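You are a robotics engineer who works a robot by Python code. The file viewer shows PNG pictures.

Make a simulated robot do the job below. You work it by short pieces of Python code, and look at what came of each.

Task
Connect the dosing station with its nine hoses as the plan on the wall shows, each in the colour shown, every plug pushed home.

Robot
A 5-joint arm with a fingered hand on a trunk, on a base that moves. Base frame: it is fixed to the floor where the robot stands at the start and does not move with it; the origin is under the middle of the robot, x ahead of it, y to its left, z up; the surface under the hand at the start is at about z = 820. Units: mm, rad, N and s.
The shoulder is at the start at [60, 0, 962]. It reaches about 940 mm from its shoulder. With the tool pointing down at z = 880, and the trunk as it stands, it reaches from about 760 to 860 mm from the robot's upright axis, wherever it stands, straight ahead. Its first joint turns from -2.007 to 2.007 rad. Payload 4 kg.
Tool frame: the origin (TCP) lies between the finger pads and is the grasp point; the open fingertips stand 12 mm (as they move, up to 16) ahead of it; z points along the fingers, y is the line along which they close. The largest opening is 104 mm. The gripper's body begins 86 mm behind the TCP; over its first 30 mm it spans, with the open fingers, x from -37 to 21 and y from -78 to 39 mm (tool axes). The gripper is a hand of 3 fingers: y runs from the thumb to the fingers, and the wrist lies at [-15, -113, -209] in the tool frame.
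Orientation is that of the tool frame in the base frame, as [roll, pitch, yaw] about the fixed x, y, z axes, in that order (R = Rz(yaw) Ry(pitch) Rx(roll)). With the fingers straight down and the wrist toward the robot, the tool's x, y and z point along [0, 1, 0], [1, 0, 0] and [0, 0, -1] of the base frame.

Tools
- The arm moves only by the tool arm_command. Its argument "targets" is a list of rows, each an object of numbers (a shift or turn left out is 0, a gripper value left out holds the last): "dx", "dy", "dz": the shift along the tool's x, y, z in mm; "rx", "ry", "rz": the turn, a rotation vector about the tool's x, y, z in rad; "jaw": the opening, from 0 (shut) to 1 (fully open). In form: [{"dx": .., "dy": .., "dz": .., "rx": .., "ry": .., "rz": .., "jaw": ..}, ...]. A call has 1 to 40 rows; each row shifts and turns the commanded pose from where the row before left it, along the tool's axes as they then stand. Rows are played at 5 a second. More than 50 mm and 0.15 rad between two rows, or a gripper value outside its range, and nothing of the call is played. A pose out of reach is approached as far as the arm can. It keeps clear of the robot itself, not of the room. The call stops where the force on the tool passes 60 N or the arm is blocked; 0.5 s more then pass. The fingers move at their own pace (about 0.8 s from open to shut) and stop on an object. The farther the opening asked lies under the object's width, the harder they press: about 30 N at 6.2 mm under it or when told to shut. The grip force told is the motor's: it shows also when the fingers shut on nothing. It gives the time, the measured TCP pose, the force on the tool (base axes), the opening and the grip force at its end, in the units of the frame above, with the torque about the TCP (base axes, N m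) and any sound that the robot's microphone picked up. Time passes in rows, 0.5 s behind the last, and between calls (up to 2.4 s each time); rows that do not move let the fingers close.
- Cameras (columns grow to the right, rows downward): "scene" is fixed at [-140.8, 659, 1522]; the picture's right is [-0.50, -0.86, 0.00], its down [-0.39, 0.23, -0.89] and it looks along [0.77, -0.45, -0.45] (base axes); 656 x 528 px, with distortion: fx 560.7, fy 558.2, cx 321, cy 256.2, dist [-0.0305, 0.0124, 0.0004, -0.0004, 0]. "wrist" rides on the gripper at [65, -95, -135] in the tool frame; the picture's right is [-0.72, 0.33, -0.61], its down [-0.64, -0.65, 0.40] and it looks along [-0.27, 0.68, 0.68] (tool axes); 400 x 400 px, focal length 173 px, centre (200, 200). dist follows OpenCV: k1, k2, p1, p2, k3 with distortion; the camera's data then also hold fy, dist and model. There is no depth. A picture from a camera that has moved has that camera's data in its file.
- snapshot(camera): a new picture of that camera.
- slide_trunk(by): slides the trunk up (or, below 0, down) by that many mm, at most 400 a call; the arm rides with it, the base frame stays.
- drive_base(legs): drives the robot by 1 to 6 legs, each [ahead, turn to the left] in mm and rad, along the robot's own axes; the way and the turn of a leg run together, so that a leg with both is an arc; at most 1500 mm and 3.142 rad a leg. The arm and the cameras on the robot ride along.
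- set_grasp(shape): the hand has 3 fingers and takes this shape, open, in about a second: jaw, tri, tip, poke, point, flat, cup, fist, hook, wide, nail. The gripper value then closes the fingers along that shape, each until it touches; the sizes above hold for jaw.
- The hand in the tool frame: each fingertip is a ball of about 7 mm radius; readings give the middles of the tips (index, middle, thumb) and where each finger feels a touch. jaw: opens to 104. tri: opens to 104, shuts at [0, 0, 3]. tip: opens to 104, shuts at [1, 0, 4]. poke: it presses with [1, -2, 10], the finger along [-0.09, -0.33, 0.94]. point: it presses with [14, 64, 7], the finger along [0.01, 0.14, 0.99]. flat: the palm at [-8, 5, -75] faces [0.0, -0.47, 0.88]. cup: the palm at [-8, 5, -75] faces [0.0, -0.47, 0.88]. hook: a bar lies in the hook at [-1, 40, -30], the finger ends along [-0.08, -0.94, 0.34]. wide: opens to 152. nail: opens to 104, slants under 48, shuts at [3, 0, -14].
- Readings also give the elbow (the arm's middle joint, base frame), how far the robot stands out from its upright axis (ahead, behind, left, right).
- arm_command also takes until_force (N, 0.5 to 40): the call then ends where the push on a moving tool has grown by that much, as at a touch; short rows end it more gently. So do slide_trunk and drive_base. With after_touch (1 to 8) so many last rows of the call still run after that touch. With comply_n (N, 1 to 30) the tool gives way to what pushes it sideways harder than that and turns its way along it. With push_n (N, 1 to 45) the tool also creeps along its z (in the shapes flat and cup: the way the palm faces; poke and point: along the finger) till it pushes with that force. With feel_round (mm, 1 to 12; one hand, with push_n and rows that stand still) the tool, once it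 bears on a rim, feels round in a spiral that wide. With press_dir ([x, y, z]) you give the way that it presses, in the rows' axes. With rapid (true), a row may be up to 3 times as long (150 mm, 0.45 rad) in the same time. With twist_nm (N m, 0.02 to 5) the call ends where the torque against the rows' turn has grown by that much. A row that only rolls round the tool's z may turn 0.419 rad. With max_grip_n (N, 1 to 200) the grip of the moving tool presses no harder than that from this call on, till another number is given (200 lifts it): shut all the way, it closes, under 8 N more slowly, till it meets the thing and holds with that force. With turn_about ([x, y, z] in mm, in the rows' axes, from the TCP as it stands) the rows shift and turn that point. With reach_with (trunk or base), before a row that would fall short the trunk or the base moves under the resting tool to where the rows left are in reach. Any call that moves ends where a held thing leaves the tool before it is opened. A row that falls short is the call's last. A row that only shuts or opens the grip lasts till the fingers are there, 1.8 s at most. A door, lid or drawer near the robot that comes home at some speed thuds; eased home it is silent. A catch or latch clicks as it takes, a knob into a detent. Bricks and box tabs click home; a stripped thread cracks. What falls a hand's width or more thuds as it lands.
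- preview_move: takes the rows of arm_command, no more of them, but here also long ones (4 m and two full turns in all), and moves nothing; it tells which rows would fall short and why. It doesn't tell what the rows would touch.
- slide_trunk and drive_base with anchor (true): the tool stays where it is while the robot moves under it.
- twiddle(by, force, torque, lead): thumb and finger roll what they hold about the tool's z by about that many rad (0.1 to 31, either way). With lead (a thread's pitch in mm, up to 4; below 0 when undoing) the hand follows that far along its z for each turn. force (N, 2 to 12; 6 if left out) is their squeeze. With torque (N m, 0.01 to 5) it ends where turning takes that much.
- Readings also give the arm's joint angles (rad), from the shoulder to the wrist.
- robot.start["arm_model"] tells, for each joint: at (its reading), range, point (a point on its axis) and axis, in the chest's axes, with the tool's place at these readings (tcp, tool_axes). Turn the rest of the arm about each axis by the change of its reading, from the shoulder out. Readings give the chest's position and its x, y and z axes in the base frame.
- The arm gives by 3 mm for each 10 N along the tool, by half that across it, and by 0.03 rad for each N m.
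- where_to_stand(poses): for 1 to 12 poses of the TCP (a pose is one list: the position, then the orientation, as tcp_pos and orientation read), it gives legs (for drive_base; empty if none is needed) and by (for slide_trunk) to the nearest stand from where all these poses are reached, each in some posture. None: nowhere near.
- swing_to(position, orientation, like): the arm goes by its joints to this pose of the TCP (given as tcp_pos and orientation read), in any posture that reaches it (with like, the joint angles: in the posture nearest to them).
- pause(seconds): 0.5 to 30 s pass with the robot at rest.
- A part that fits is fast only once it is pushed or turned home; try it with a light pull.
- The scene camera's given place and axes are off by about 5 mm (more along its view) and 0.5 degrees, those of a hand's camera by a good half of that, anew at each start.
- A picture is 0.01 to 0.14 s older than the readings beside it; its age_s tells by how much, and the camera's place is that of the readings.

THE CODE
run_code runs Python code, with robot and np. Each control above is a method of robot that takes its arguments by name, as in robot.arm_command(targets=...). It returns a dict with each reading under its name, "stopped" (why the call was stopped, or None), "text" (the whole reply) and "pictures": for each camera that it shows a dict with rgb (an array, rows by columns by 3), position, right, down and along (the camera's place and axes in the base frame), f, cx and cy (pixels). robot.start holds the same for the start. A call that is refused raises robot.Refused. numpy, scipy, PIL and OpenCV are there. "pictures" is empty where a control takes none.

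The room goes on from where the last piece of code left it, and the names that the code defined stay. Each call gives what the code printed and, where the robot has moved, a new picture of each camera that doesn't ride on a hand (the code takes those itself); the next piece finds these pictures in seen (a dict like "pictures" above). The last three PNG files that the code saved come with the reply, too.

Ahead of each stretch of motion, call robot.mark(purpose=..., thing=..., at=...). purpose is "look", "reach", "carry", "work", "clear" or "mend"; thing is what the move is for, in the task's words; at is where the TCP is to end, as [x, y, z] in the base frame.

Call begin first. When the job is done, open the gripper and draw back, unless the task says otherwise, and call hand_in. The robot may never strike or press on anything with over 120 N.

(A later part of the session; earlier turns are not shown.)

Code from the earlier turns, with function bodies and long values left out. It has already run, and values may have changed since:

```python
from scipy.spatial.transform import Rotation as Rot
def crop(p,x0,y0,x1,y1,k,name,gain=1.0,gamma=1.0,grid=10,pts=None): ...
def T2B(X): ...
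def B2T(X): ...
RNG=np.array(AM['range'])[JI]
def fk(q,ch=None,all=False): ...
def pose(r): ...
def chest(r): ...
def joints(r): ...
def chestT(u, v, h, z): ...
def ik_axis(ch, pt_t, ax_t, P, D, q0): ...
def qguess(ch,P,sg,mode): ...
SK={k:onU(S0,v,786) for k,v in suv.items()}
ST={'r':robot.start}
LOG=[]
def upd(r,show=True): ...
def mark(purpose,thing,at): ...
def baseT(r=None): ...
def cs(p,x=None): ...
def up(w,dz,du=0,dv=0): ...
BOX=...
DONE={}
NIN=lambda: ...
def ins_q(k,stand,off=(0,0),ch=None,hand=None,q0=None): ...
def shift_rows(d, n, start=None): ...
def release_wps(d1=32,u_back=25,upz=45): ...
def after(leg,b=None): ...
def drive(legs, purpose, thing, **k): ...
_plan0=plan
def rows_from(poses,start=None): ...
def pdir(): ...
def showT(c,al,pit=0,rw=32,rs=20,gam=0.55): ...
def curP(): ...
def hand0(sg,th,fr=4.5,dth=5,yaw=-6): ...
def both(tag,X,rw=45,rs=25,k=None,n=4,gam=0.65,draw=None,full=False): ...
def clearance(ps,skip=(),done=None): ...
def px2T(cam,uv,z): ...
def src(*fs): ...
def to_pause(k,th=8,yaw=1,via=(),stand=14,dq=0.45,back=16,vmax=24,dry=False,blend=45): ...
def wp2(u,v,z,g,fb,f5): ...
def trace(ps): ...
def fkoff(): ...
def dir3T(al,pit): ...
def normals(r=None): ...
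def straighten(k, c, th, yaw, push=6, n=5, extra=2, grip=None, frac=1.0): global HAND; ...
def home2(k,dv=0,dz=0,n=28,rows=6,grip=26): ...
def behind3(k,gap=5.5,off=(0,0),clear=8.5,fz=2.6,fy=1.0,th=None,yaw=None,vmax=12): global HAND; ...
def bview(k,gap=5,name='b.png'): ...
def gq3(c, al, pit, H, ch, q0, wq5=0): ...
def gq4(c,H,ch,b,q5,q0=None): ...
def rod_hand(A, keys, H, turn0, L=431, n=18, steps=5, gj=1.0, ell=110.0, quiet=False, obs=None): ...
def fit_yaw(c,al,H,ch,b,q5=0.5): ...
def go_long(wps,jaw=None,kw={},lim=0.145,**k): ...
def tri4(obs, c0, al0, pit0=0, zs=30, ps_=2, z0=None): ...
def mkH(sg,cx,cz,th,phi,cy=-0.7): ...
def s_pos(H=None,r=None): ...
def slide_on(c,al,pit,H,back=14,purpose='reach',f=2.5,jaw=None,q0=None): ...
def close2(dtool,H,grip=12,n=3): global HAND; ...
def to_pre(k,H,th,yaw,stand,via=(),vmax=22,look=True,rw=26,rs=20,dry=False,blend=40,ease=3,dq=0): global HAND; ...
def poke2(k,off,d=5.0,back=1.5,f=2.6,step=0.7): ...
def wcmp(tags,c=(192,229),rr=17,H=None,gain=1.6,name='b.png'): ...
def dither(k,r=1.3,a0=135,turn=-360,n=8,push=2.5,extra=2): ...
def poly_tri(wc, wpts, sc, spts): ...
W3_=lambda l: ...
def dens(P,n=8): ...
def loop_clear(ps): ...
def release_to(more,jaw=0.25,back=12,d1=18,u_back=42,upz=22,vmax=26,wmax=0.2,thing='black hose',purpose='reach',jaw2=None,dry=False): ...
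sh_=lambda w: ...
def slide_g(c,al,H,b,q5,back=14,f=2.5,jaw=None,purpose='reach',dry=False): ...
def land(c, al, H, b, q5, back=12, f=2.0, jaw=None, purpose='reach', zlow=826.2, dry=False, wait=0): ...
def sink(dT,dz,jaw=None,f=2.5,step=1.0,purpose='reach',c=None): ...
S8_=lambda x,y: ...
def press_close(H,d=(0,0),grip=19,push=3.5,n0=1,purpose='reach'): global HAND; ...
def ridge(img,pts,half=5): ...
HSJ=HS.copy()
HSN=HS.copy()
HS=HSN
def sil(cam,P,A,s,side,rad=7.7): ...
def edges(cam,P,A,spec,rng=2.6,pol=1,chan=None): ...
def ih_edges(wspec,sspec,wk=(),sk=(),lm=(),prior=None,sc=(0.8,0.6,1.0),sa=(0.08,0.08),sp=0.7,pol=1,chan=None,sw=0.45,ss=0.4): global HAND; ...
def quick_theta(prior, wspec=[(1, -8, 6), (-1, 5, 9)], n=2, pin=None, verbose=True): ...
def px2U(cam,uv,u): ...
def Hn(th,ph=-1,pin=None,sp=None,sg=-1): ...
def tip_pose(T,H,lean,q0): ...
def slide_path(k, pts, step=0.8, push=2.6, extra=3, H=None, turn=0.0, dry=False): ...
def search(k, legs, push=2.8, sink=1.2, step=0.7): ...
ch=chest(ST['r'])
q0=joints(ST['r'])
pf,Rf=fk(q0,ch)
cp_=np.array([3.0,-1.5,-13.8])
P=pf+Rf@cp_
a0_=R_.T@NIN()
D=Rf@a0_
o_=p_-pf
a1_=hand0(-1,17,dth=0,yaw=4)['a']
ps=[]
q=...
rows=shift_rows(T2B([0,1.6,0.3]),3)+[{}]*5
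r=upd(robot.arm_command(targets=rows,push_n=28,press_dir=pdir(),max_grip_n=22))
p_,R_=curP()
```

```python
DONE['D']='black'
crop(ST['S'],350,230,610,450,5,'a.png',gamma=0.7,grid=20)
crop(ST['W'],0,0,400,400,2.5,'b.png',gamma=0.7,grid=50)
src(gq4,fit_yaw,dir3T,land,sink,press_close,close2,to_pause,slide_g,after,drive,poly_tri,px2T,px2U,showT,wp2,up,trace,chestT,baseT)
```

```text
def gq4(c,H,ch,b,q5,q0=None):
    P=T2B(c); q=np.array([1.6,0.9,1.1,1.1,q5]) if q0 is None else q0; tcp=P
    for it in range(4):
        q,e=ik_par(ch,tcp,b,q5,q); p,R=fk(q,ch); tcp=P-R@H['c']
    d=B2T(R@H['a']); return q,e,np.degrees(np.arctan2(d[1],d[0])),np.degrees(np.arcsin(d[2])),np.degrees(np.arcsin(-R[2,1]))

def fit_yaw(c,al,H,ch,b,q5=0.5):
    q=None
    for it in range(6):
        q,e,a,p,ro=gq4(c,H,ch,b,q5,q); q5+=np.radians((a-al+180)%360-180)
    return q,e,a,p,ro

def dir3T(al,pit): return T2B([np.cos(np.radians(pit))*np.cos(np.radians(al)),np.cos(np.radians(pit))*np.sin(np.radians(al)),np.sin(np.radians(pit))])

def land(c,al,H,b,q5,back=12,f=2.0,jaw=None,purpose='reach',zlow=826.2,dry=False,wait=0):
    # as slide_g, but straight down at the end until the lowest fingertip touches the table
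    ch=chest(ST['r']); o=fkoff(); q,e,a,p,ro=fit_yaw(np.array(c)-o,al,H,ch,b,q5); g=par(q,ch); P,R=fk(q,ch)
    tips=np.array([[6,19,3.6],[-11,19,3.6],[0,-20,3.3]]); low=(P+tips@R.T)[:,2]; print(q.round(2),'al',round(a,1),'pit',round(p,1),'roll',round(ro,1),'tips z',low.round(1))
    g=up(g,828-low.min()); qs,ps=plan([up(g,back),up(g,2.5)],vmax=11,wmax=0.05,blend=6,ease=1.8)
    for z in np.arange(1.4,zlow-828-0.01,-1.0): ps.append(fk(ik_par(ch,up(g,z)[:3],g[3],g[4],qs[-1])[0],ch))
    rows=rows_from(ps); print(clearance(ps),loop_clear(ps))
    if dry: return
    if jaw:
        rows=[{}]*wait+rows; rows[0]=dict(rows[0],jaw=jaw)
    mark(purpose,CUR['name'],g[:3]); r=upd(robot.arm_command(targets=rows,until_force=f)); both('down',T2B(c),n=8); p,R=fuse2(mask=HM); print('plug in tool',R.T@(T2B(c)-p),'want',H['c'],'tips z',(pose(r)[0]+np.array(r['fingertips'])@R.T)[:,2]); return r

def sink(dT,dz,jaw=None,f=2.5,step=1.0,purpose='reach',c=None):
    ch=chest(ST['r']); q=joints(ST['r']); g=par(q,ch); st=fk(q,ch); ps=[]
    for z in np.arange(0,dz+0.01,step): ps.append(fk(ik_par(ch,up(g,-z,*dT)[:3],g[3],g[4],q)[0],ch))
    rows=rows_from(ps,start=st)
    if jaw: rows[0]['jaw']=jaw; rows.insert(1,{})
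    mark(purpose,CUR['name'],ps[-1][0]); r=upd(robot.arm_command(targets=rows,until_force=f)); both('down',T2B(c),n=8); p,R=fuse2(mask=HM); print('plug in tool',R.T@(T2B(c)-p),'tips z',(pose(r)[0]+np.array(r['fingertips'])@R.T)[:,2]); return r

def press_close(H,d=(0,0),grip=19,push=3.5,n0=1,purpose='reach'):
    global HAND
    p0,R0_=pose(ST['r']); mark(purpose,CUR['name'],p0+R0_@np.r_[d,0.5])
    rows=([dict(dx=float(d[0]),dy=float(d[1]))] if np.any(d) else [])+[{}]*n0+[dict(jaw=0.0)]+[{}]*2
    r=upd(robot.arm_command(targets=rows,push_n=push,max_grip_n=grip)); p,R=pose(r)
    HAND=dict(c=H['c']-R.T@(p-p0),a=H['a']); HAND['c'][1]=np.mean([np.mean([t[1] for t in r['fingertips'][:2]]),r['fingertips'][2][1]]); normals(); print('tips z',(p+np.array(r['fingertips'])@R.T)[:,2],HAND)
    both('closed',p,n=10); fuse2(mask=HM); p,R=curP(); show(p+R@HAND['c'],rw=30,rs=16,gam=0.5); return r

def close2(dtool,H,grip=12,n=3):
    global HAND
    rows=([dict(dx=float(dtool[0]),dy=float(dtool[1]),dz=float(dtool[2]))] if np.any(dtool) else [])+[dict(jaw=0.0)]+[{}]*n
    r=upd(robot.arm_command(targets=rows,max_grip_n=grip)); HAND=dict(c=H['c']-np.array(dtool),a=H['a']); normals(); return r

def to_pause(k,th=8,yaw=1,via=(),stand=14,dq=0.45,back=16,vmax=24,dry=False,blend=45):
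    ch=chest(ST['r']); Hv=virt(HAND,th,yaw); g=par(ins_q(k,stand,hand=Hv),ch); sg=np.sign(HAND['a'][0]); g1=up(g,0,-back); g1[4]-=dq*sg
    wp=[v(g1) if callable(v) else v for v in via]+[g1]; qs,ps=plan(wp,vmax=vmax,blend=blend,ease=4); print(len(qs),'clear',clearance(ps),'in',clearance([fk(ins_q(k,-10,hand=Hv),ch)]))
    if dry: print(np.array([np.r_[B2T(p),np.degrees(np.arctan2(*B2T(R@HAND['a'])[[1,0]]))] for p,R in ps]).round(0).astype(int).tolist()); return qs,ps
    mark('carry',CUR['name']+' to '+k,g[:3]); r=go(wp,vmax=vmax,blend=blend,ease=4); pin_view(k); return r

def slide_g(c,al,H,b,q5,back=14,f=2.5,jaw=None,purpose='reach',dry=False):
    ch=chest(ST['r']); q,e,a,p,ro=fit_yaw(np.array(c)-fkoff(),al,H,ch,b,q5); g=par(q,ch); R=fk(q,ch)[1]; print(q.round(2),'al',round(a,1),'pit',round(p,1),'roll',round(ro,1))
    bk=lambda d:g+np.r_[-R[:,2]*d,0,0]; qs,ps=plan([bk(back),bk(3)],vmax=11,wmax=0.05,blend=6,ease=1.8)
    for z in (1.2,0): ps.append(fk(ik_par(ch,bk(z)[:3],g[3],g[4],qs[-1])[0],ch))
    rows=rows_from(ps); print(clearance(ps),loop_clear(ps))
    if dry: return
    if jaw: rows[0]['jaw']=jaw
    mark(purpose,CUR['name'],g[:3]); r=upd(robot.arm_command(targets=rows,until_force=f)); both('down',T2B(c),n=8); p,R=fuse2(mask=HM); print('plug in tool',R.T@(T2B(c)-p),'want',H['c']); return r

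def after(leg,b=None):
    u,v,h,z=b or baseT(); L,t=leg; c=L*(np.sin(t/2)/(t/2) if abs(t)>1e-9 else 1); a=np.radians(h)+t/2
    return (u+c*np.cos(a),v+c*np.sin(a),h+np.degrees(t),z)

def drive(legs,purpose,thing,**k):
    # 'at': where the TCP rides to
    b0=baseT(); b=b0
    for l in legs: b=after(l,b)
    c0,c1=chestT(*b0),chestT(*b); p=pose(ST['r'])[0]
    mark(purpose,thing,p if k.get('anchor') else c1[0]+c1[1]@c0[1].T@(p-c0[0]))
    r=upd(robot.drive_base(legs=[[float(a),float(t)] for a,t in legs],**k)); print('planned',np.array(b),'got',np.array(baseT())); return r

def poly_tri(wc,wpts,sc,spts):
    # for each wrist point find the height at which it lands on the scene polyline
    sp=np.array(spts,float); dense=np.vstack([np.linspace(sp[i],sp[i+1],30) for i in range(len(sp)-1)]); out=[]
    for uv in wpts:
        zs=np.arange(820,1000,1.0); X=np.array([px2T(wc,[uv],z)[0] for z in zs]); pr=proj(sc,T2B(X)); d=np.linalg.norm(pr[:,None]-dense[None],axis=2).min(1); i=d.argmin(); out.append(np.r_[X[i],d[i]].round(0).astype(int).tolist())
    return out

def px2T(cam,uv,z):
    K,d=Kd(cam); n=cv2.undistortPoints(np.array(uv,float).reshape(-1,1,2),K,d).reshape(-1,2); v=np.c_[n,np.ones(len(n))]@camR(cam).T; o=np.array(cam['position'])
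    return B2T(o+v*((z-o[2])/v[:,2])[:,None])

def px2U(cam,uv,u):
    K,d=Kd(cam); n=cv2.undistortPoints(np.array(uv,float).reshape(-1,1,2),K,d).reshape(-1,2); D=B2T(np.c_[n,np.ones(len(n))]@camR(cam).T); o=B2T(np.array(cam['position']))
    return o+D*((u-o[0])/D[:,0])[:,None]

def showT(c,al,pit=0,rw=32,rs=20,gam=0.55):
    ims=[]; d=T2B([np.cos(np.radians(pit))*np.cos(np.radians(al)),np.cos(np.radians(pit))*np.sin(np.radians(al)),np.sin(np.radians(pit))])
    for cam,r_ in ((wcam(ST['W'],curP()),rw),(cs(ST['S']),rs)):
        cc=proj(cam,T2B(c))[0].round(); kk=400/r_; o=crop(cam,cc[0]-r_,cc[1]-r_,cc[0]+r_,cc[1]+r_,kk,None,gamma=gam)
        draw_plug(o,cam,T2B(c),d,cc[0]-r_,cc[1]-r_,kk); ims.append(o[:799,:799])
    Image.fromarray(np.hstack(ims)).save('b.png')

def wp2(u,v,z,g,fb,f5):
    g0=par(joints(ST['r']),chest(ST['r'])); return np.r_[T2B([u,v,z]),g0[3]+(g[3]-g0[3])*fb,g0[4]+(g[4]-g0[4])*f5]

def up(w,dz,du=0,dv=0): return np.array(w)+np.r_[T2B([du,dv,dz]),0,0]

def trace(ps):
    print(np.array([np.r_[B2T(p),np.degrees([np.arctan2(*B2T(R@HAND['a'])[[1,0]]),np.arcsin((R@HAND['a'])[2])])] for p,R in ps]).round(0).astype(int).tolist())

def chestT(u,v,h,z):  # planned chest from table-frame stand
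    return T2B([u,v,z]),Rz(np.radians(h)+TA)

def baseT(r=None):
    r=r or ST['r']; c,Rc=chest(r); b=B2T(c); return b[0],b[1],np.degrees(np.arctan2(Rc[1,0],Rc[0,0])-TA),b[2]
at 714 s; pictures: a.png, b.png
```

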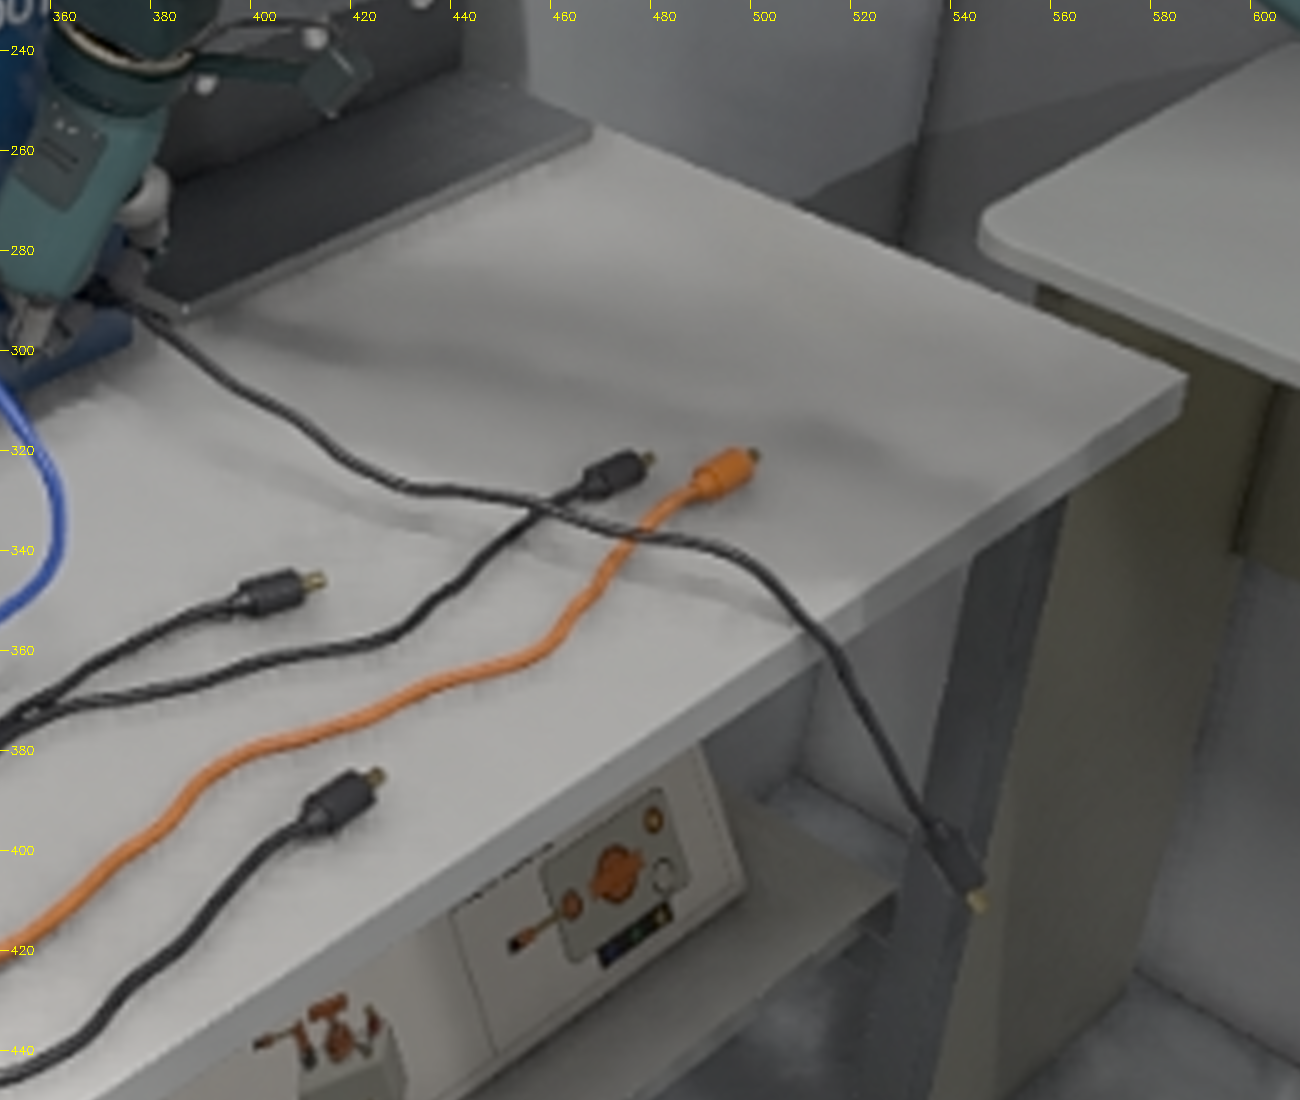

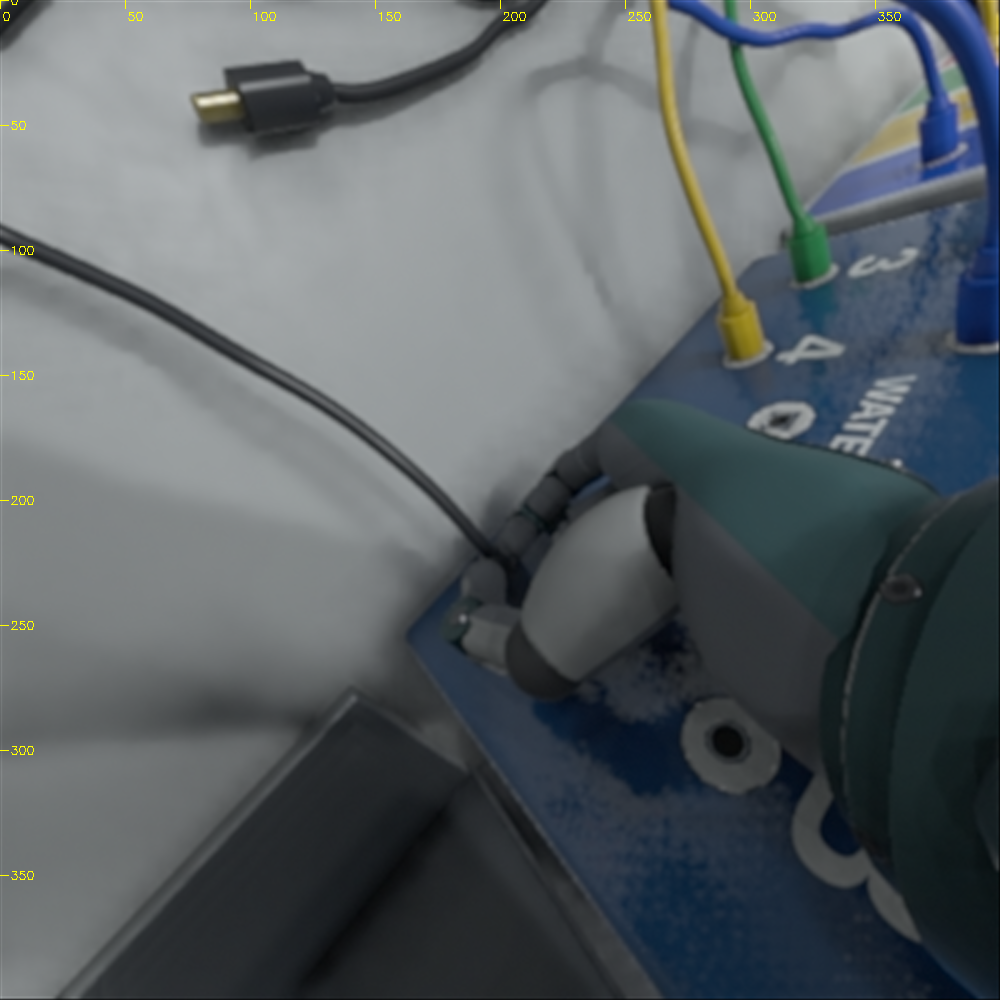

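```python
S_=cs(ST['S']); print(px2T(S_,[(512,356),(514,358)],822.5)); print('shadow',px2T(S_,[(400,322),(420,331),(440,337),(470,343),(495,349),(508,354)],820).round(0))
print('R plugs',px2T(S_,[(473,324),(494.5,324),(404,347.5),(417,389)],828.4).round(0))
o_=B2T(np.array(S_['position']))
for uu in (420,400,380,360,340,320):
    print(uu,px2U(S_,[(537.5,395.5),(541.5,402.5),(545.7,411)],uu).round(0).tolist())
r=ST['r']; print(r['stands out'],r['trunk travel left (down, up)'],RNG, robot.start['arm_model'])
crop(ST['S'],505,345,565,425,14,'a.png',gamma=0.6)
```

```text
[[ 428.32 -218.86  822.5 ]
 [ 421.79 -216.15  822.5 ]]
shadow [[ 665. -138.  820.]
 [ 612. -145.  820.]
 [ 569. -161.  820.]
 [ 514. -193.  820.]
 [ 467. -216.  820.]
 [ 439. -222.  820.]]
R plugs [[ 548. -246.  828.]
 [ 517. -283.  828.]
 [ 585.  -64.  828.]
 [ 479.   13.  828.]]
420 [[420.0, -354.0, 649.0], [420.0, -383.0, 612.0], [420.0, -417.0, 566.0]]
400 [[400.0, -310.0, 687.0], [400.0, -338.0, 651.0], [400.0, -370.0, 607.0]]
380 [[380.0, -266.0, 724.0], [380.0, -292.0, 690.0], [380.0, -323.0, 648.0]]
360 [[360.0, -222.0, 762.0], [360.0, -247.0, 729.0], [360.0, -276.0, 689.0]]
340 [[340.0, -178.0, 799.0], [340.0, -202.0, 768.0], [340.0, -229.0, 730.0]]
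320 [[320.0, -133.0, 837.0], [320.0, -156.0, 807.0], [320.0, -183.0, 771.0]]
[327.0, 286.0, 326.0, 667.0] [-563.0, 427.0] [[-1.95  1.95]
 [-0.31  2.71]
 [ 0.03  2.57]
 [-2.01  2.01]
 [-3.    3.  ]] {'at': [0.01972, 0.50772, 0.0, 0.66532, 0.0, 1.32279, -0.01606], 'range': [[-1.95477, 1.95477], [-0.31416, 2.70526], [0.0, 0.0], [0.03491, 2.56563], [0.0, 0.0], [-2.00713, 2.00713], [-3.00197, 3.00197]], 'point': [[60.0, -0.1, -99.9], [60.0, -0.1, 0.1], [109.4, -1.1, 89.0], [257.6, -4.0, 278.5], [347.7, -5.8, 356.9], [570.0, -10.2, 450.3], [612.1, -11.0, 394.4]], 'axis': [[0.0, 0.0001, -1.0], [0.0198, 0.9998, 0.0001], [0.0, 0.0, 0.0], [0.0198, 0.9998, 0.0001], [0.0, 0.0, 0.0], [0.0198, 0.9998, 0.0001], [0.6017, -0.0118, -0.7986]], 'slides': [False, False, False, False, False, False, False], 'tcp': [683.5, 2.1, 240.9], 'tool_axes': [[0.0069, 0.9999, -0.0096], [1.0, -0.0069, -0.0001], [-0.0001, -0.0096, -1.0]]}
at 714 s; pictures: a.png
```

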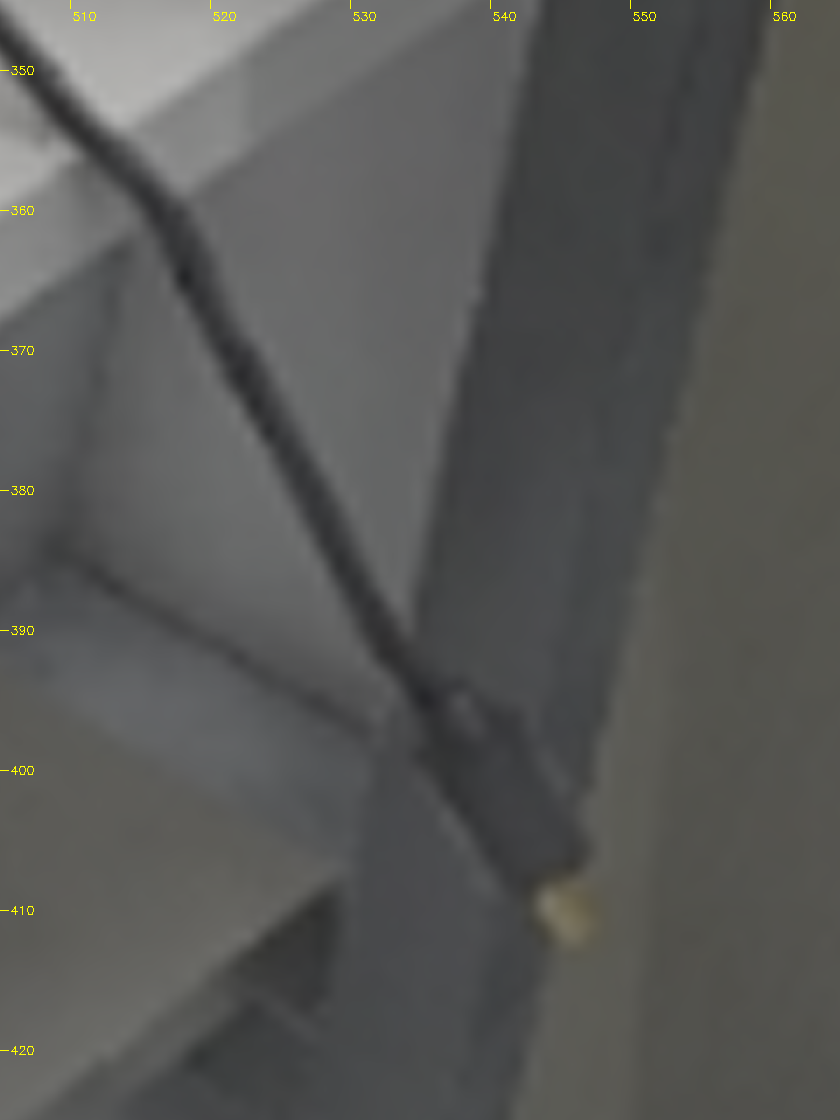

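```python
def air_q(c,al,pit,H,ch,q0):
    q,e=ik_axis(ch,H['c'],H['a'],T2B(c),dir3T(al,pit),np.array(q0,float)); return q,e
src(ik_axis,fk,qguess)
b_=baseT()
for cz in (1050,1120,1200,1280):
  for th_ in (15,25):
    ch_=chestT(b_[0],b_[1],b_[2],cz); H_=mkH(-1,-3,-2,th_,0)
    q,e=air_q([350,-225,748],-175,-45,H_,ch_,[1.2,1.3,2.3,-0.9,2.3]); p_,R_=fk(q,ch_)
    print(cz,th_,q.round(2),round(e,2),'wrist',B2T(p_+R_@[-15,-113,-209]).round(0),'cam',B2T(p_+R_@[65,-95,-135]).round(0))
    try: q2=ins_q('MOP',-9,ch=ch_,hand=H_); print('   MOP',q2.round(2),clearance([fk(q2,ch_)]))
    except AssertionError as ex: print('   MOP no',ex)
print(BOX)
```

```text
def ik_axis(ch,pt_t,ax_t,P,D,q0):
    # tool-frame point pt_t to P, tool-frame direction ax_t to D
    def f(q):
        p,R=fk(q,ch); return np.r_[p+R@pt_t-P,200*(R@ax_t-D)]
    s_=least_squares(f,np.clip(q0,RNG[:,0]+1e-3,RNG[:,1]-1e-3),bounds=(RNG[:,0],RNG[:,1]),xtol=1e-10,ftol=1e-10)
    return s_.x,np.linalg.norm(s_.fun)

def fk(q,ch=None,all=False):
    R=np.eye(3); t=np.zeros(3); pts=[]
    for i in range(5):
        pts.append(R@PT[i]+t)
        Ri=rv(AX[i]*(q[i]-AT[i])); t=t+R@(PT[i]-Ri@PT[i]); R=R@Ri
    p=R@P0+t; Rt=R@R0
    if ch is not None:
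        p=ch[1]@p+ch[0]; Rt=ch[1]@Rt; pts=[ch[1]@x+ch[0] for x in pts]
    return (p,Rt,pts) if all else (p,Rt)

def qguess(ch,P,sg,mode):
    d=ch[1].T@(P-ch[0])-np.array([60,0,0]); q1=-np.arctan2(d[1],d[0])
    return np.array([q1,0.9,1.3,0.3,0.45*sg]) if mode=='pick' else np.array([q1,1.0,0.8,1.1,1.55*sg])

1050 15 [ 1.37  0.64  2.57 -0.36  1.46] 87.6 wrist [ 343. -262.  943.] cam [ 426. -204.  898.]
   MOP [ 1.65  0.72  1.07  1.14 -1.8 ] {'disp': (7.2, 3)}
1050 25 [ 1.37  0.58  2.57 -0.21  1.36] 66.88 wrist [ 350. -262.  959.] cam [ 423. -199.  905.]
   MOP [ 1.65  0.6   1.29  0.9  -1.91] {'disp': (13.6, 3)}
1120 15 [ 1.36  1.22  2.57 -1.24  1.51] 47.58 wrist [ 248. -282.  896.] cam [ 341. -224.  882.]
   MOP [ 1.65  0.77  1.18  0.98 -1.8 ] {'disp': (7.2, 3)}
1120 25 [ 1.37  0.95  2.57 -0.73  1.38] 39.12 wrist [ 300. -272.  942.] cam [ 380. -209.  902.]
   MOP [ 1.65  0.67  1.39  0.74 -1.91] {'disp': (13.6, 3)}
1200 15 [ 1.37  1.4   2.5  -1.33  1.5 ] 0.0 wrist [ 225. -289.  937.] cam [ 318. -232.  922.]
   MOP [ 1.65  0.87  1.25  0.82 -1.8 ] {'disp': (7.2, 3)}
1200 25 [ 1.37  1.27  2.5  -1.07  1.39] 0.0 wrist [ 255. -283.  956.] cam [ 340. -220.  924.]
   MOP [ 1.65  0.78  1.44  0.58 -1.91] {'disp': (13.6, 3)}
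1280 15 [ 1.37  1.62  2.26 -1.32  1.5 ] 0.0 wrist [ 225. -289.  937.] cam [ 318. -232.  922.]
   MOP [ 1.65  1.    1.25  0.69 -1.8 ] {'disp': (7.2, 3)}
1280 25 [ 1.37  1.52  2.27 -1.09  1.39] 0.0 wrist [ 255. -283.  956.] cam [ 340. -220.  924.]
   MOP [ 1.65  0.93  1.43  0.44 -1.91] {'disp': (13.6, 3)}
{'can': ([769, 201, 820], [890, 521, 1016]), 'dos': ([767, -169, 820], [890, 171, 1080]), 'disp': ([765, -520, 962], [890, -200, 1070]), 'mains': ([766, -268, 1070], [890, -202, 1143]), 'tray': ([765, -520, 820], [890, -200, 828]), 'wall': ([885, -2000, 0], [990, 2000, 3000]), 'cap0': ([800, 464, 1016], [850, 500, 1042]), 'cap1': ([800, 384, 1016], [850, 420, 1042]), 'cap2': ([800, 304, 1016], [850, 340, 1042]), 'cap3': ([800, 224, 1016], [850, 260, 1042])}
at 714 s; pictures: none, as the robot has not moved
```

```python
def pose6(p,R): return [float(x) for x in np.r_[p,Rot.from_matrix(R).as_euler('xyz')]]
for cz,th_ in ((1250,18),(1250,25)):
    ch_=chestT(b_[0],b_[1],b_[2],cz); H_=mkH(-1,-3,0,th_,0)
    q,e=air_q([350,-225,748],-175,-45,H_,ch_,[1.37,1.5,2.3,-1.1,1.4]); p_,R_=fk(q,ch_)
    print(robot.where_to_stand(poses=[pose6(p_,R_),pose6(p_-R_[:,2]*50,R_)])['text'][:400])
for i,r_ in enumerate(LOG):
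    T=r_.get('touch')
    if r_.get('shape')=='jaw' and T and all(t is not None for t in T) and 8<r_['width']<16:
        print(i,r_['t'],'z',round(B2T(np.array(r_['tcp_pos']))[2]),'w',r_['width'],r_['gripper_force'],'tipz',[t[2] for t in r_['fingertips']],'touchz',[t[2] for t in T],'ty',[t[1] for t in T])
```

```text
legs: None
by: None
legs: [[0.0, -1.326], [-309.2, 0.0], [0.0, 1.326]]
by: 0.0
18 57.3 z 835 w 9.2 17.6 tipz [3.6, 4.0, 2.2] touchz [3.3, 6.7, 4.5] ty [6.3, 5.4, -7.2]
65 170.9 z 835 w 11.0 15.7 tipz [4.2, 2.7, 2.9] touchz [3.6, 4.6, 2.9] ty [9.5, 9.2, -7.1]
66 172.2 z 857 w 11.0 16.1 tipz [3.5, 2.7, 2.9] touchz [3.8, 4.4, 3.6] ty [8.7, 10.4, -7.5]
67 175.9 z 900 w 11.0 16.1 tipz [4.3, 3.8, 2.5] touchz [5.0, 4.4, 2.7] ty [8.5, 11.8, -6.1]
68 180.8 z 899 w 10.5 14.4 tipz [3.9, 3.8, 3.0] touchz [4.9, 4.3, 3.9] ty [9.1, 12.8, -6.5]
69 182.6 z 900 w 11.5 16.0 tipz [3.2, 3.9, 3.2] touchz [4.6, 3.7, 3.3] ty [8.8, 13.6, -6.2]
70 185.9 z 899 w 11.6 18.1 tipz [4.2, 2.5, 2.0] touchz [4.8, 3.0, 3.0] ty [7.4, 8.0, -8.8]
71 188.1 z 899 w 10.0 25.8 tipz [4.7, 3.7, 1.9] touchz [4.7, 4.3, 3.1] ty [6.8, 10.8, -7.7]
79 209.6 z 833 w 11.4 15.6 tipz [4.4, 4.2, 2.5] touchz [3.3, 4.9, 3.2] ty [8.4, 6.0, -9.2]
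84 218.4 z 833 w 12.1 18.0 tipz [4.1, 3.6, 3.1] touchz [4.5, 5.6, 2.9] ty [8.6, 6.7, -9.1]
85 219.8 z 857 w 11.6 17.8 tipz [3.3, 3.6, 3.1] touchz [3.0, 4.9, 2.4] ty [8.5, 7.4, -9.7]
86 223.3 z 883 w 11.7 17.6 tipz [3.3, 3.6, 2.5] touchz [2.6, 4.9, 2.8] ty [9.4, 7.4, -9.3]
87 226.2 z 881 w 10.7 18.1 tipz [3.5, 4.2, 2.5] touchz [4.1, 6.1, 3.0] ty [9.3, 6.7, -7.6]
88 227.2 z 882 w 10.7 18.2 tipz [3.5, 4.2, 2.5] touchz [4.0, 6.1, 3.7] ty [8.8, 7.7, -7.7]
89 228.2 z 879 w 10.4 18.2 tipz [3.5, 3.6, 2.5] touchz [3.8, 4.7, 3.2] ty [9.5, 7.2, -7.8]
90 229.8 z 883 w 10.0 18.1 tipz [3.5, 3.6, 2.5] touchz [4.0, 5.2, 2.8] ty [8.4, 6.4, -8.4]
91 230.7 z 883 w 10.0 17.8 tipz [3.5, 3.5, 2.5] touchz [3.8, 5.0, 3.1] ty [9.5, 6.5, -10.0]
92 232.6 z 884 w 10.9 18.0 tipz [3.5, 3.5, 3.3] touchz [3.6, 5.1, 3.1] ty [8.9, 6.8, -9.6]
93 234.1 z 883 w 10.8 18.4 tipz [3.5, 3.5, 3.3] touchz [3.0, 5.3, 3.2] ty [7.9, 6.6, -9.0]
94 235.6 z 882 w 10.8 18.4 tipz [3.5, 3.5, 3.3] touchz [4.3, 4.7, 3.0] ty [9.3, 6.3, -9.5]
100 251.7 z 832 w 14.4 18.3 tipz [2.8, 2.6, 2.4] touchz [3.2, 2.7, 2.7] ty [8.1, 8.6, -8.1]
101 257.2 z 899 w 13.6 17.9 tipz [3.7, 2.6, 2.4] touchz [2.6, 2.4, 3.5] ty [8.2, 8.9, -7.9]
102 261.5 z 897 w 13.7 18.6 tipz [3.1, 3.2, 2.4] touchz [3.1, 0.6, 2.0] ty [7.7, 9.1, -7.7]
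103 263.1 z 896 w 13.8 18.4 tipz [3.1, 3.2, 2.4] touchz [3.0, 1.0, 2.2] ty [8.2, 9.8, -7.8]
104 264.2 z 898 w 13.4 17.4 tipz [3.5, 3.2, 1.8] touchz [3.4, 0.0, 1.9] ty [7.7, 8.8, -7.6]
105 265.4 z 897 w 13.0 18.6 tipz [3.5, 3.1, 1.8] touchz [4.0, 0.9, 2.4] ty [9.9, 7.9, -8.0]
106 268.5 z 894 w 10.8 24.1 tipz [3.9, 3.3, 2.4] touchz [3.7, -0.3, 1.7] ty [8.0, 9.3, -6.9]
107 270.2 z 900 w 10.3 16.6 tipz [3.5, 2.8, 3.3] touchz [3.9, 0.3, 3.7] ty [9.4, 7.9, -7.3]
108 274.3 z 896 w 10.2 16.9 tipz [3.5, 2.8, 3.5] touchz [3.7, -0.2, 3.2] ty [8.8, 7.7, -6.5]
109 279.7 z 847 w 10.0 16.6 tipz [3.5, 3.4, 2.8] touchz [4.6, 0.2, 3.2] ty [8.8, 6.1, -8.1]
112 284.9 z 832 w 11.2 22.0 tipz [3.8, 4.4, 2.9] touchz [2.6, 3.4, 3.4] ty [8.9, 5.8, -9.3]
113 289.2 z 908 w 10.9 22.1 tipz [3.8, 3.5, 2.1] touchz [2.8, 3.0, 2.7] ty [8.7, 7.7, -8.0]
114 292.2 z 897 w 11.2 22.0 tipz [3.8, 3.8, 2.1] touchz [2.1, 3.0, 3.1] ty [9.1, 7.2, -9.2]
115 295.4 z 897 w 11.8 21.6 tipz [3.8, 3.2, 3.6] touchz [2.1, 3.6, 2.4] ty [8.1, 6.8, -8.6]
116 296.5 z 897 w 11.8 22.0 tipz [3.8, 3.0, 2.2] touchz [2.8, 2.6, 3.1] ty [7.3, 7.0, -7.8]
117 297.4 z 896 w 11.7 21.6 tipz [2.7, 3.0, 1.3] touchz [2.7, 3.2, 3.2] ty [8.7, 7.7, -9.0]
141 356.4 z 833 w 10.9 19.7 tipz [4.0, 3.4, 2.6] touchz [5.0, 4.1, 3.5] ty [7.4, 8.0, -8.3]
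142 357.9 z 862 w 10.5 20.1 tipz [4.0, 3.4, 2.6] touchz [4.8, 5.1, 4.5] ty [7.9, 9.4, -7.7]
143 361.9 z 968 w 10.9 19.9 tipz [4.0, 3.1, 2.6] touchz [5.2, 4.3, 3.5] ty [7.9, 8.9, -7.9]
144 363.9 z 968 w 10.4 19.8 tipz [4.2, 3.0, 2.6] touchz [5.3, 3.0, 3.8] ty [7.7, 7.7, -7.8]
145 367.5 z 967 w 9.6 20.2 tipz [4.2, 2.8, 3.8] touchz [3.5, 5.8, 3.7] ty [7.0, 7.3, -9.2]
146 369.6 z 968 w 8.5 20.2 tipz [4.8, 2.7, 2.8] touchz [5.5, 8.0, 5.5] ty [7.1, 8.1, -8.3]
150 383.1 z 833 w 14.6 23.0 tipz [2.6, 3.0, 2.3] touchz [2.7, 2.4, 2.1] ty [10.1, 6.3, -8.0]
151 385.8 z 918 w 12.0 16.4 tipz [2.6, 4.8, 2.0] touchz [3.6, 0.8, 1.4] ty [9.3, 6.7, -8.3]
152 389.9 z 965 w 13.6 12.1 tipz [3.0, 2.7, 1.9] touchz [2.5, -0.3, 0.3] ty [9.6, 5.2, -8.2]
153 396.7 z 838 w 9.8 6.8 tipz [3.0, 2.8, 2.7] touchz [4.0, -1.1, 1.6] ty [8.0, 4.8, -6.7]
159 410.8 z 836 w 11.2 6.5 tipz [4.2, 3.8, 3.7] touchz [4.7, 5.7, 6.0] ty [9.0, 8.5, -7.9]
160 413.2 z 835 w 11.1 3.4 tipz [4.3, 3.9, 3.9] touchz [4.7, 5.0, 5.1] ty [8.0, 8.5, -9.1]
161 418.1 z 834 w 13.4 3.4 tipz [4.3, 3.9, 3.9] touchz [5.6, 4.8, 4.1] ty [8.1, 7.5, -9.1]
162 420.1 z 834 w 13.7 3.5 tipz [4.3, 3.9, 3.9] touchz [4.9, 3.8, 3.2] ty [8.1, 7.9, -9.0]
163 421.2 z 833 w 13.4 1.9 tipz [3.2, 4.3, 3.6] touchz [4.2, 4.4, 4.0] ty [6.9, 8.1, -8.8]
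164 422.0 z 833 w 13.4 12.1 tipz [3.1, 4.3, 2.6] touchz [4.0, 3.6, 3.8] ty [7.6, 8.1, -9.3]
165 424.5 z 906 w 12.8 12.1 tipz [3.1, 4.3, 2.6] touchz [3.8, 5.3, 4.2] ty [7.8, 7.7, -9.2]
166 428.4 z 966 w 9.6 12.3 tipz [4.4, 4.3, 2.2] touchz [5.4, 4.8, 3.9] ty [8.3, 7.7, -7.9]
167 430.1 z 969 w 9.3 11.8 tipz [4.4, 4.3, 2.2] touchz [4.7, 4.9, 3.6] ty [8.2, 7.8, -8.1]
168 432.8 z 967 w 9.5 11.9 tipz [3.9, 4.3, 3.3] touchz [4.6, 5.2, 3.6] ty [6.7, 8.3, -8.0]
169 434.7 z 969 w 11.4 12.5 tipz [4.5, 4.3, 3.3] touchz [4.2, 5.5, 4.1] ty [8.1, 8.1, -9.3]
170 436.5 z 967 w 11.2 12.3 tipz [4.5, 4.3, 3.3] touchz [4.8, 5.0, 4.5] ty [8.0, 8.7, -7.0]
171 437.2 z 966 w 11.2 12.4 tipz [4.5, 4.3, 3.3] touchz [3.3, 5.2, 3.7] ty [8.1, 7.8, -8.7]
181 462.2 z 835 w 12.8 12.2 tipz [4.5, 2.6, 3.5] touchz [5.6, 5.4, 2.9] ty [8.1, 7.5, -9.1]
182 463.6 z 862 w 11.4 11.3 tipz [4.1, 3.3, 3.5] touchz [3.6, 4.9, 3.1] ty [6.7, 7.1, -8.1]
183 465.8 z 989 w 11.1 11.8 tipz [4.6, 3.3, 3.5] touchz [4.5, 4.5, 2.6] ty [6.2, 6.9, -8.5]
184 468.9 z 990 w 10.1 12.4 tipz [4.1, 3.3, 3.5] touchz [4.4, 6.2, 3.6] ty [5.7, 7.7, -9.5]
188 478.7 z 837 w 10.6 12.0 tipz [3.8, 4.6, 3.1] touchz [4.0, 4.6, 5.8] ty [9.5, 5.1, -8.9]
189 480.2 z 864 w 10.6 11.9 tipz [4.1, 4.6, 3.1] touchz [4.8, 3.6, 5.4] ty [8.8, 5.4, -9.3]
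195 497.7 z 837 w 9.5 8.1 tipz [3.8, 4.4, 3.4] touchz [2.5, 4.0, 4.8] ty [7.4, 3.4, -10.0]
196 500.7 z 905 w 8.3 8.7 tipz [3.8, 3.9, 3.4] touchz [3.8, 3.6, 4.9] ty [6.2, 4.5, -10.2]
213 541.2 z 819 w 13.6 12.2 tipz [4.6, 4.0, 2.4] touchz [3.2, 3.5, 3.0] ty [8.0, 7.7, -9.5]
214 544.3 z 986 w 12.0 12.1 tipz [4.6, 4.4, 2.9] touchz [4.5, 4.4, 2.8] ty [8.3, 6.9, -8.9]
215 546.8 z 986 w 11.9 12.4 tipz [4.6, 4.4, 3.3] touchz [4.0, 4.2, 2.9] ty [7.3, 6.7, -9.1]
216 550.5 z 968 w 11.9 11.8 tipz [4.6, 4.4, 3.3] touchz [3.8, 4.2, 3.0] ty [8.4, 6.8, -9.2]
217 552.4 z 967 w 11.9 12.1 tipz [5.2, 4.4, 3.3] touchz [3.2, 4.5, 2.1] ty [7.8, 6.6, -9.5]
218 554.1 z 966 w 12.5 11.8 tipz [3.8, 2.9, 2.6] touchz [3.0, 4.8, 3.2] ty [7.0, 6.8, -9.4]
219 555.4 z 966 w 13.2 12.3 tipz [3.4, 2.9, 3.3] touchz [2.5, 3.8, 3.1] ty [6.7, 7.5, -10.4]
220 557.8 z 967 w 13.0 11.7 tipz [3.4, 2.9, 3.3] touchz [2.7, 4.0, 3.6] ty [6.9, 6.5, -9.5]
221 559.6 z 967 w 12.2 12.1 tipz [3.9, 2.9, 3.3] touchz [2.9, 4.3, 3.1] ty [7.2, 7.9, -9.4]
222 560.9 z 966 w 12.2 12.3 tipz [3.9, 2.9, 3.6] touchz [3.4, 4.1, 3.2] ty [7.5, 7.1, -9.0]
228 576.5 z 836 w 11.7 11.6 tipz [4.1, 3.2, 3.6] touchz [3.6, 5.2, 3.3] ty [7.3, 7.2, -9.3]
231 582.4 z 834 w 15.9 2.9 tipz [4.2, 3.9, 2.8] touchz [4.5, 4.6, 3.8] ty [8.8, 9.0, -7.5]
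233 588.0 z 1028 w 15.3 10.6 tipz [4.3, 3.4, 2.2] touchz [4.7, 5.0, 4.0] ty [9.5, 7.8, -6.2]
234 589.6 z 1028 w 15.3 10.7 tipz [4.3, 3.4, 2.2] touchz [3.7, 5.4, 3.4] ty [9.2, 9.9, -8.0]
239 603.5 z 833 w 9.8 19.3 tipz [4.5, 3.4, 2.9] touchz [4.5, 4.3, 3.9] ty [7.8, 5.2, -10.4]
240 608.8 z 1009 w 9.6 18.6 tipz [3.7, 3.4, 2.9] touchz [5.5, 4.5, 4.3] ty [6.9, 4.6, -9.4]
241 612.2 z 1014 w 9.1 18.8 tipz [3.9, 4.5, 2.5] touchz [5.7, 5.2, 4.2] ty [7.8, 6.5, -9.1]
at 714 s; pictures: scene
```

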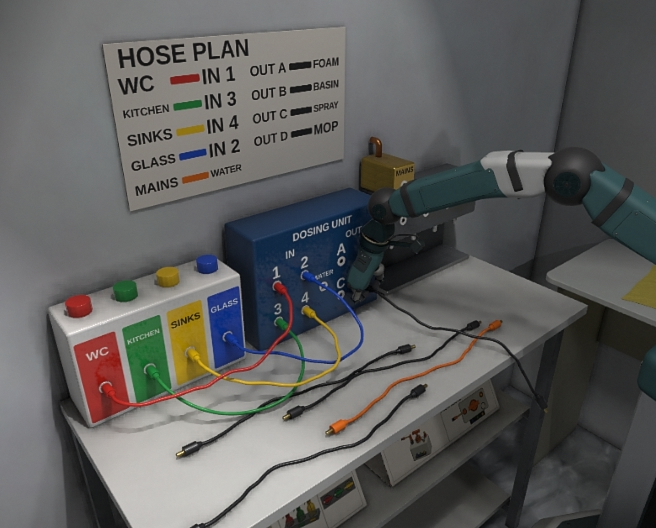

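```python
def prev_to(p,R):
    p0,R0_=pose(ST['r']); d=R0_.T@(p-p0); w=Rot.from_matrix(R0_.T@R).as_rotvec()
    return robot.preview_move(targets=[dict(dx=float(d[0]),dy=float(d[1]),dz=float(d[2]),rx=float(w[0]),ry=float(w[1]),rz=float(w[2]))])['text']
for c_,al_,pit_,th_ in (([350,-225,748],-175,-45,25),([350,-225,748],-175,-45,35),([385,-300,790],-150,-35,20),([400,-380,810],-130,-20,20),([400,-380,810],-130,-20,10)):
    ch_=chestT(b_[0],b_[1],b_[2],1220); H_=mkH(-1,-3,3,th_,0)
    q,e=air_q(c_,al_,pit_,H_,ch_,[1.5,1.3,2.3,-1.0,1.0]); p_,R_=fk(q,ch_)
    print(c_,q.round(2),round(e,2),'wrist',B2T(p_+R_@[-15,-113,-209]).round(0)); print('   ',prev_to(p_,R_)[:600]); print('   ',robot.where_to_stand(poses=[pose6(p_,R_)])['text'].replace('\n',' '))
```

```text
[350, -225, 748] [ 1.38  1.33  2.46 -1.09  1.38] 0.0 wrist [ 254. -285.  960.]
    would fall short: row 1 (row 1: the arm can't take that pose from this posture; short by 328.0 mm and 2.217 rad; the last pose is in reach with the trunk moved by 150.0 mm; with reach_with the robot looks for a place from which the rows are in reach)
fingertips at the last pose, as now bent (base frame): [[400.0, -181.0, 756.0], [382.0, -208.0, 791.0], [390.0, -167.0, 770.0]]
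    legs: [] by: 200.0
[350, -225, 748] [ 1.39  1.22  2.44 -0.83  1.26] 0.0 wrist [ 287. -278.  974.]
    would fall short: row 1 (row 1: joint 3 at its end (1 is at the shoulder); short by 62.0 mm and 0.401 rad; the last pose is in reach with the trunk moved by 150.0 mm; with reach_with the robot looks for a place from which the rows are in reach)
fingertips at the last pose, as now bent (base frame): [[403.0, -179.0, 756.0], [391.0, -204.0, 795.0], [393.0, -165.0, 770.0]]
    legs: [[0.0, -1.571], [-75.0, 0.0], [0.0, 1.571]] by: 0.0
[385, -300, 790] [ 1.66  1.05  2.5  -0.8   0.86] 0.0 wrist [ 307. -331. 1015.]
    would fall short: row 1 (row 1: joint 3 at its end (1 is at the shoulder); short by 58.0 mm and 0.349 rad; the last pose is in reach with the trunk moved by 150.0 mm; with reach_with the robot looks for a place from which the rows are in reach)
fingertips at the last pose, as now bent (base frame): [[449.0, -245.0, 800.0], [435.0, -267.0, 841.0], [435.0, -231.0, 811.0]]
    legs: [[0.0, -1.571], [-75.0, 0.0], [0.0, 1.571]] by: 0.0
[400, -380, 810] [ 1.87  0.89  2.33 -0.24  0.25] 0.0 wrist [ 388. -398. 1049.]
    every row is in reach
fingertips at the last pose, as now bent (base frame): [[480.0, -314.0, 817.0], [483.0, -331.0, 863.0], [464.0, -303.0, 830.0]]
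    legs: [] by: 0.0
[400, -380, 810] [ 1.88  0.96  2.5  -0.79  0.4 ] 0.0 wrist [ 315. -381. 1035.]
    would fall short: row 1 (row 1: joint 3 at its end (1 is at the shoulder); short by 56.0 mm and 0.297 rad; the last pose is in reach with the trunk moved by 150.0 mm; with reach_with the robot looks for a place from which the rows are in reach)
fingertips at the last pose, as now bent (base frame): [[476.0, -317.0, 822.0], [463.0, -333.0, 866.0], [459.0, -303.0, 829.0]]
    legs: [] by: 200.0
at 714 s; pictures: scene
```

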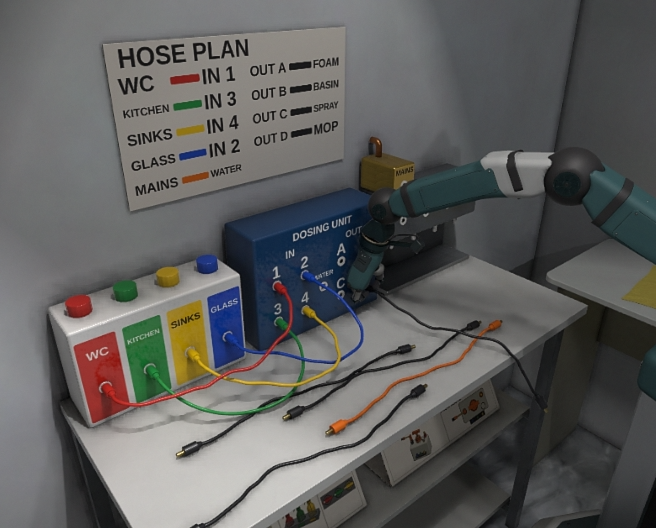

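```python
CUR=dict(name='black hose from OUT D, second plug',k='MOP',sg=-1,black=True)
hov_=np.r_[T2B([440,-215,895]),2.92,1.25]
release_to([hov_],jaw=0.28,back=9,d1=22,u_back=45,upz=22,thing=CUR['name'],dry=True)
qs,ps=_plan0(release_wps(22,45,22)+[hov_],vmax=26,wmax=0.2,blend=20,ease=2); print(qs[-1].round(2)); trace(ps[::2])
HS=HSJ
ch_=chestT(b_[0],b_[1],b_[2],1250)
for th_ in (6,10,14,18,22):
    H_=mkH(-1,-3,3,th_,0); q2=ins_q('MOP',-9,ch=ch_,hand=H_); print(th_,q2.round(2),clearance([fk(q2,ch_)]),'roll',np.degrees(np.arcsin(-fk(q2,ch_)[1][2,1])).round())
HS=HSN
```

```text
{} {} 21 0.21 [ 440. -215.  895.]
[1.41 0.05 2.45 0.41 1.25]
[[749, -118, 874, 0, 0], [716, -111, 900, 2, 0], [672, -122, 906, -14, -3], [634, -137, 905, -36, -7], [595, -153, 903, -58, -13], [557, -168, 901, -82, -18], [519, -183, 899, -106, -23], [480, -199, 897, -131, -27], [446, -213, 895, -154, -28]]
6 [ 1.65  1.04  1.05  0.97 -1.69] {'disp': (-0.7, 7)} roll 37.0
10 [ 1.65  0.99  1.15  0.86 -1.74] {'disp': (1.5, 1)} roll 38.0
14 [ 1.65  0.95  1.24  0.76 -1.78] {'disp': (1.5, 1)} roll 38.0
18 [ 1.65  0.91  1.32  0.66 -1.82] {'disp': (1.6, 1)} roll 39.0
22 [ 1.65  0.88  1.4   0.56 -1.87] {'disp': (1.7, 1)} roll 40.0
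at 714 s; pictures: scene
```

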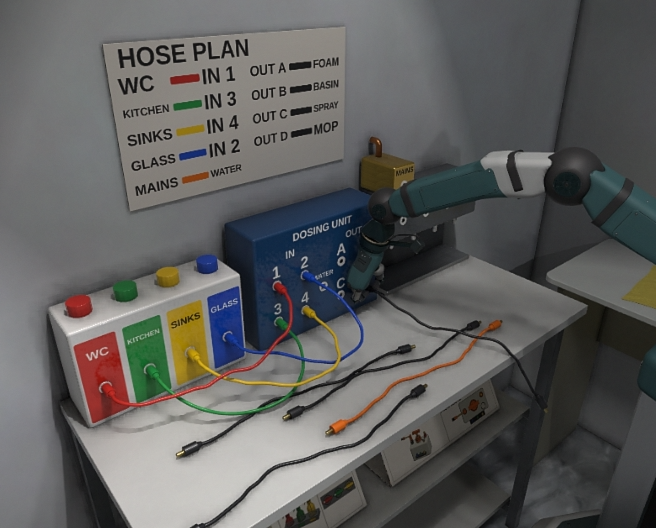

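```python
r=release_to([hov_],jaw=0.28,back=9,d1=22,u_back=45,upz=22,thing=CUR['name'])
both('hover',T2B([350,-225,748]),n=8,full=True)
```

```text
{} {} 21 0.21 [ 440. -215.  895.]
t 718.9 stop None tcpT [ 440.27 -214.48  894.2 ] F_T [-0.67 -0.4   0.2 ] Tq [ 0.06 -0.02  0.02] w 30.3 gf 0.0 tips [[1.8, 22.3, -13.8], [-9.3, -3.2, -46.2], [1.6, -23.3, -15.3]] q [1.4  0.04 2.47 0.39 1.26] base [ 105.03 -373.26] 90.8 cz 1049.3 {"joints allow a turn about the tool's z of": [0.0, 0.0]}
  err [ 0.27  0.52 -0.8 ]
at 719 s; pictures: scene, b.png, a.png
```

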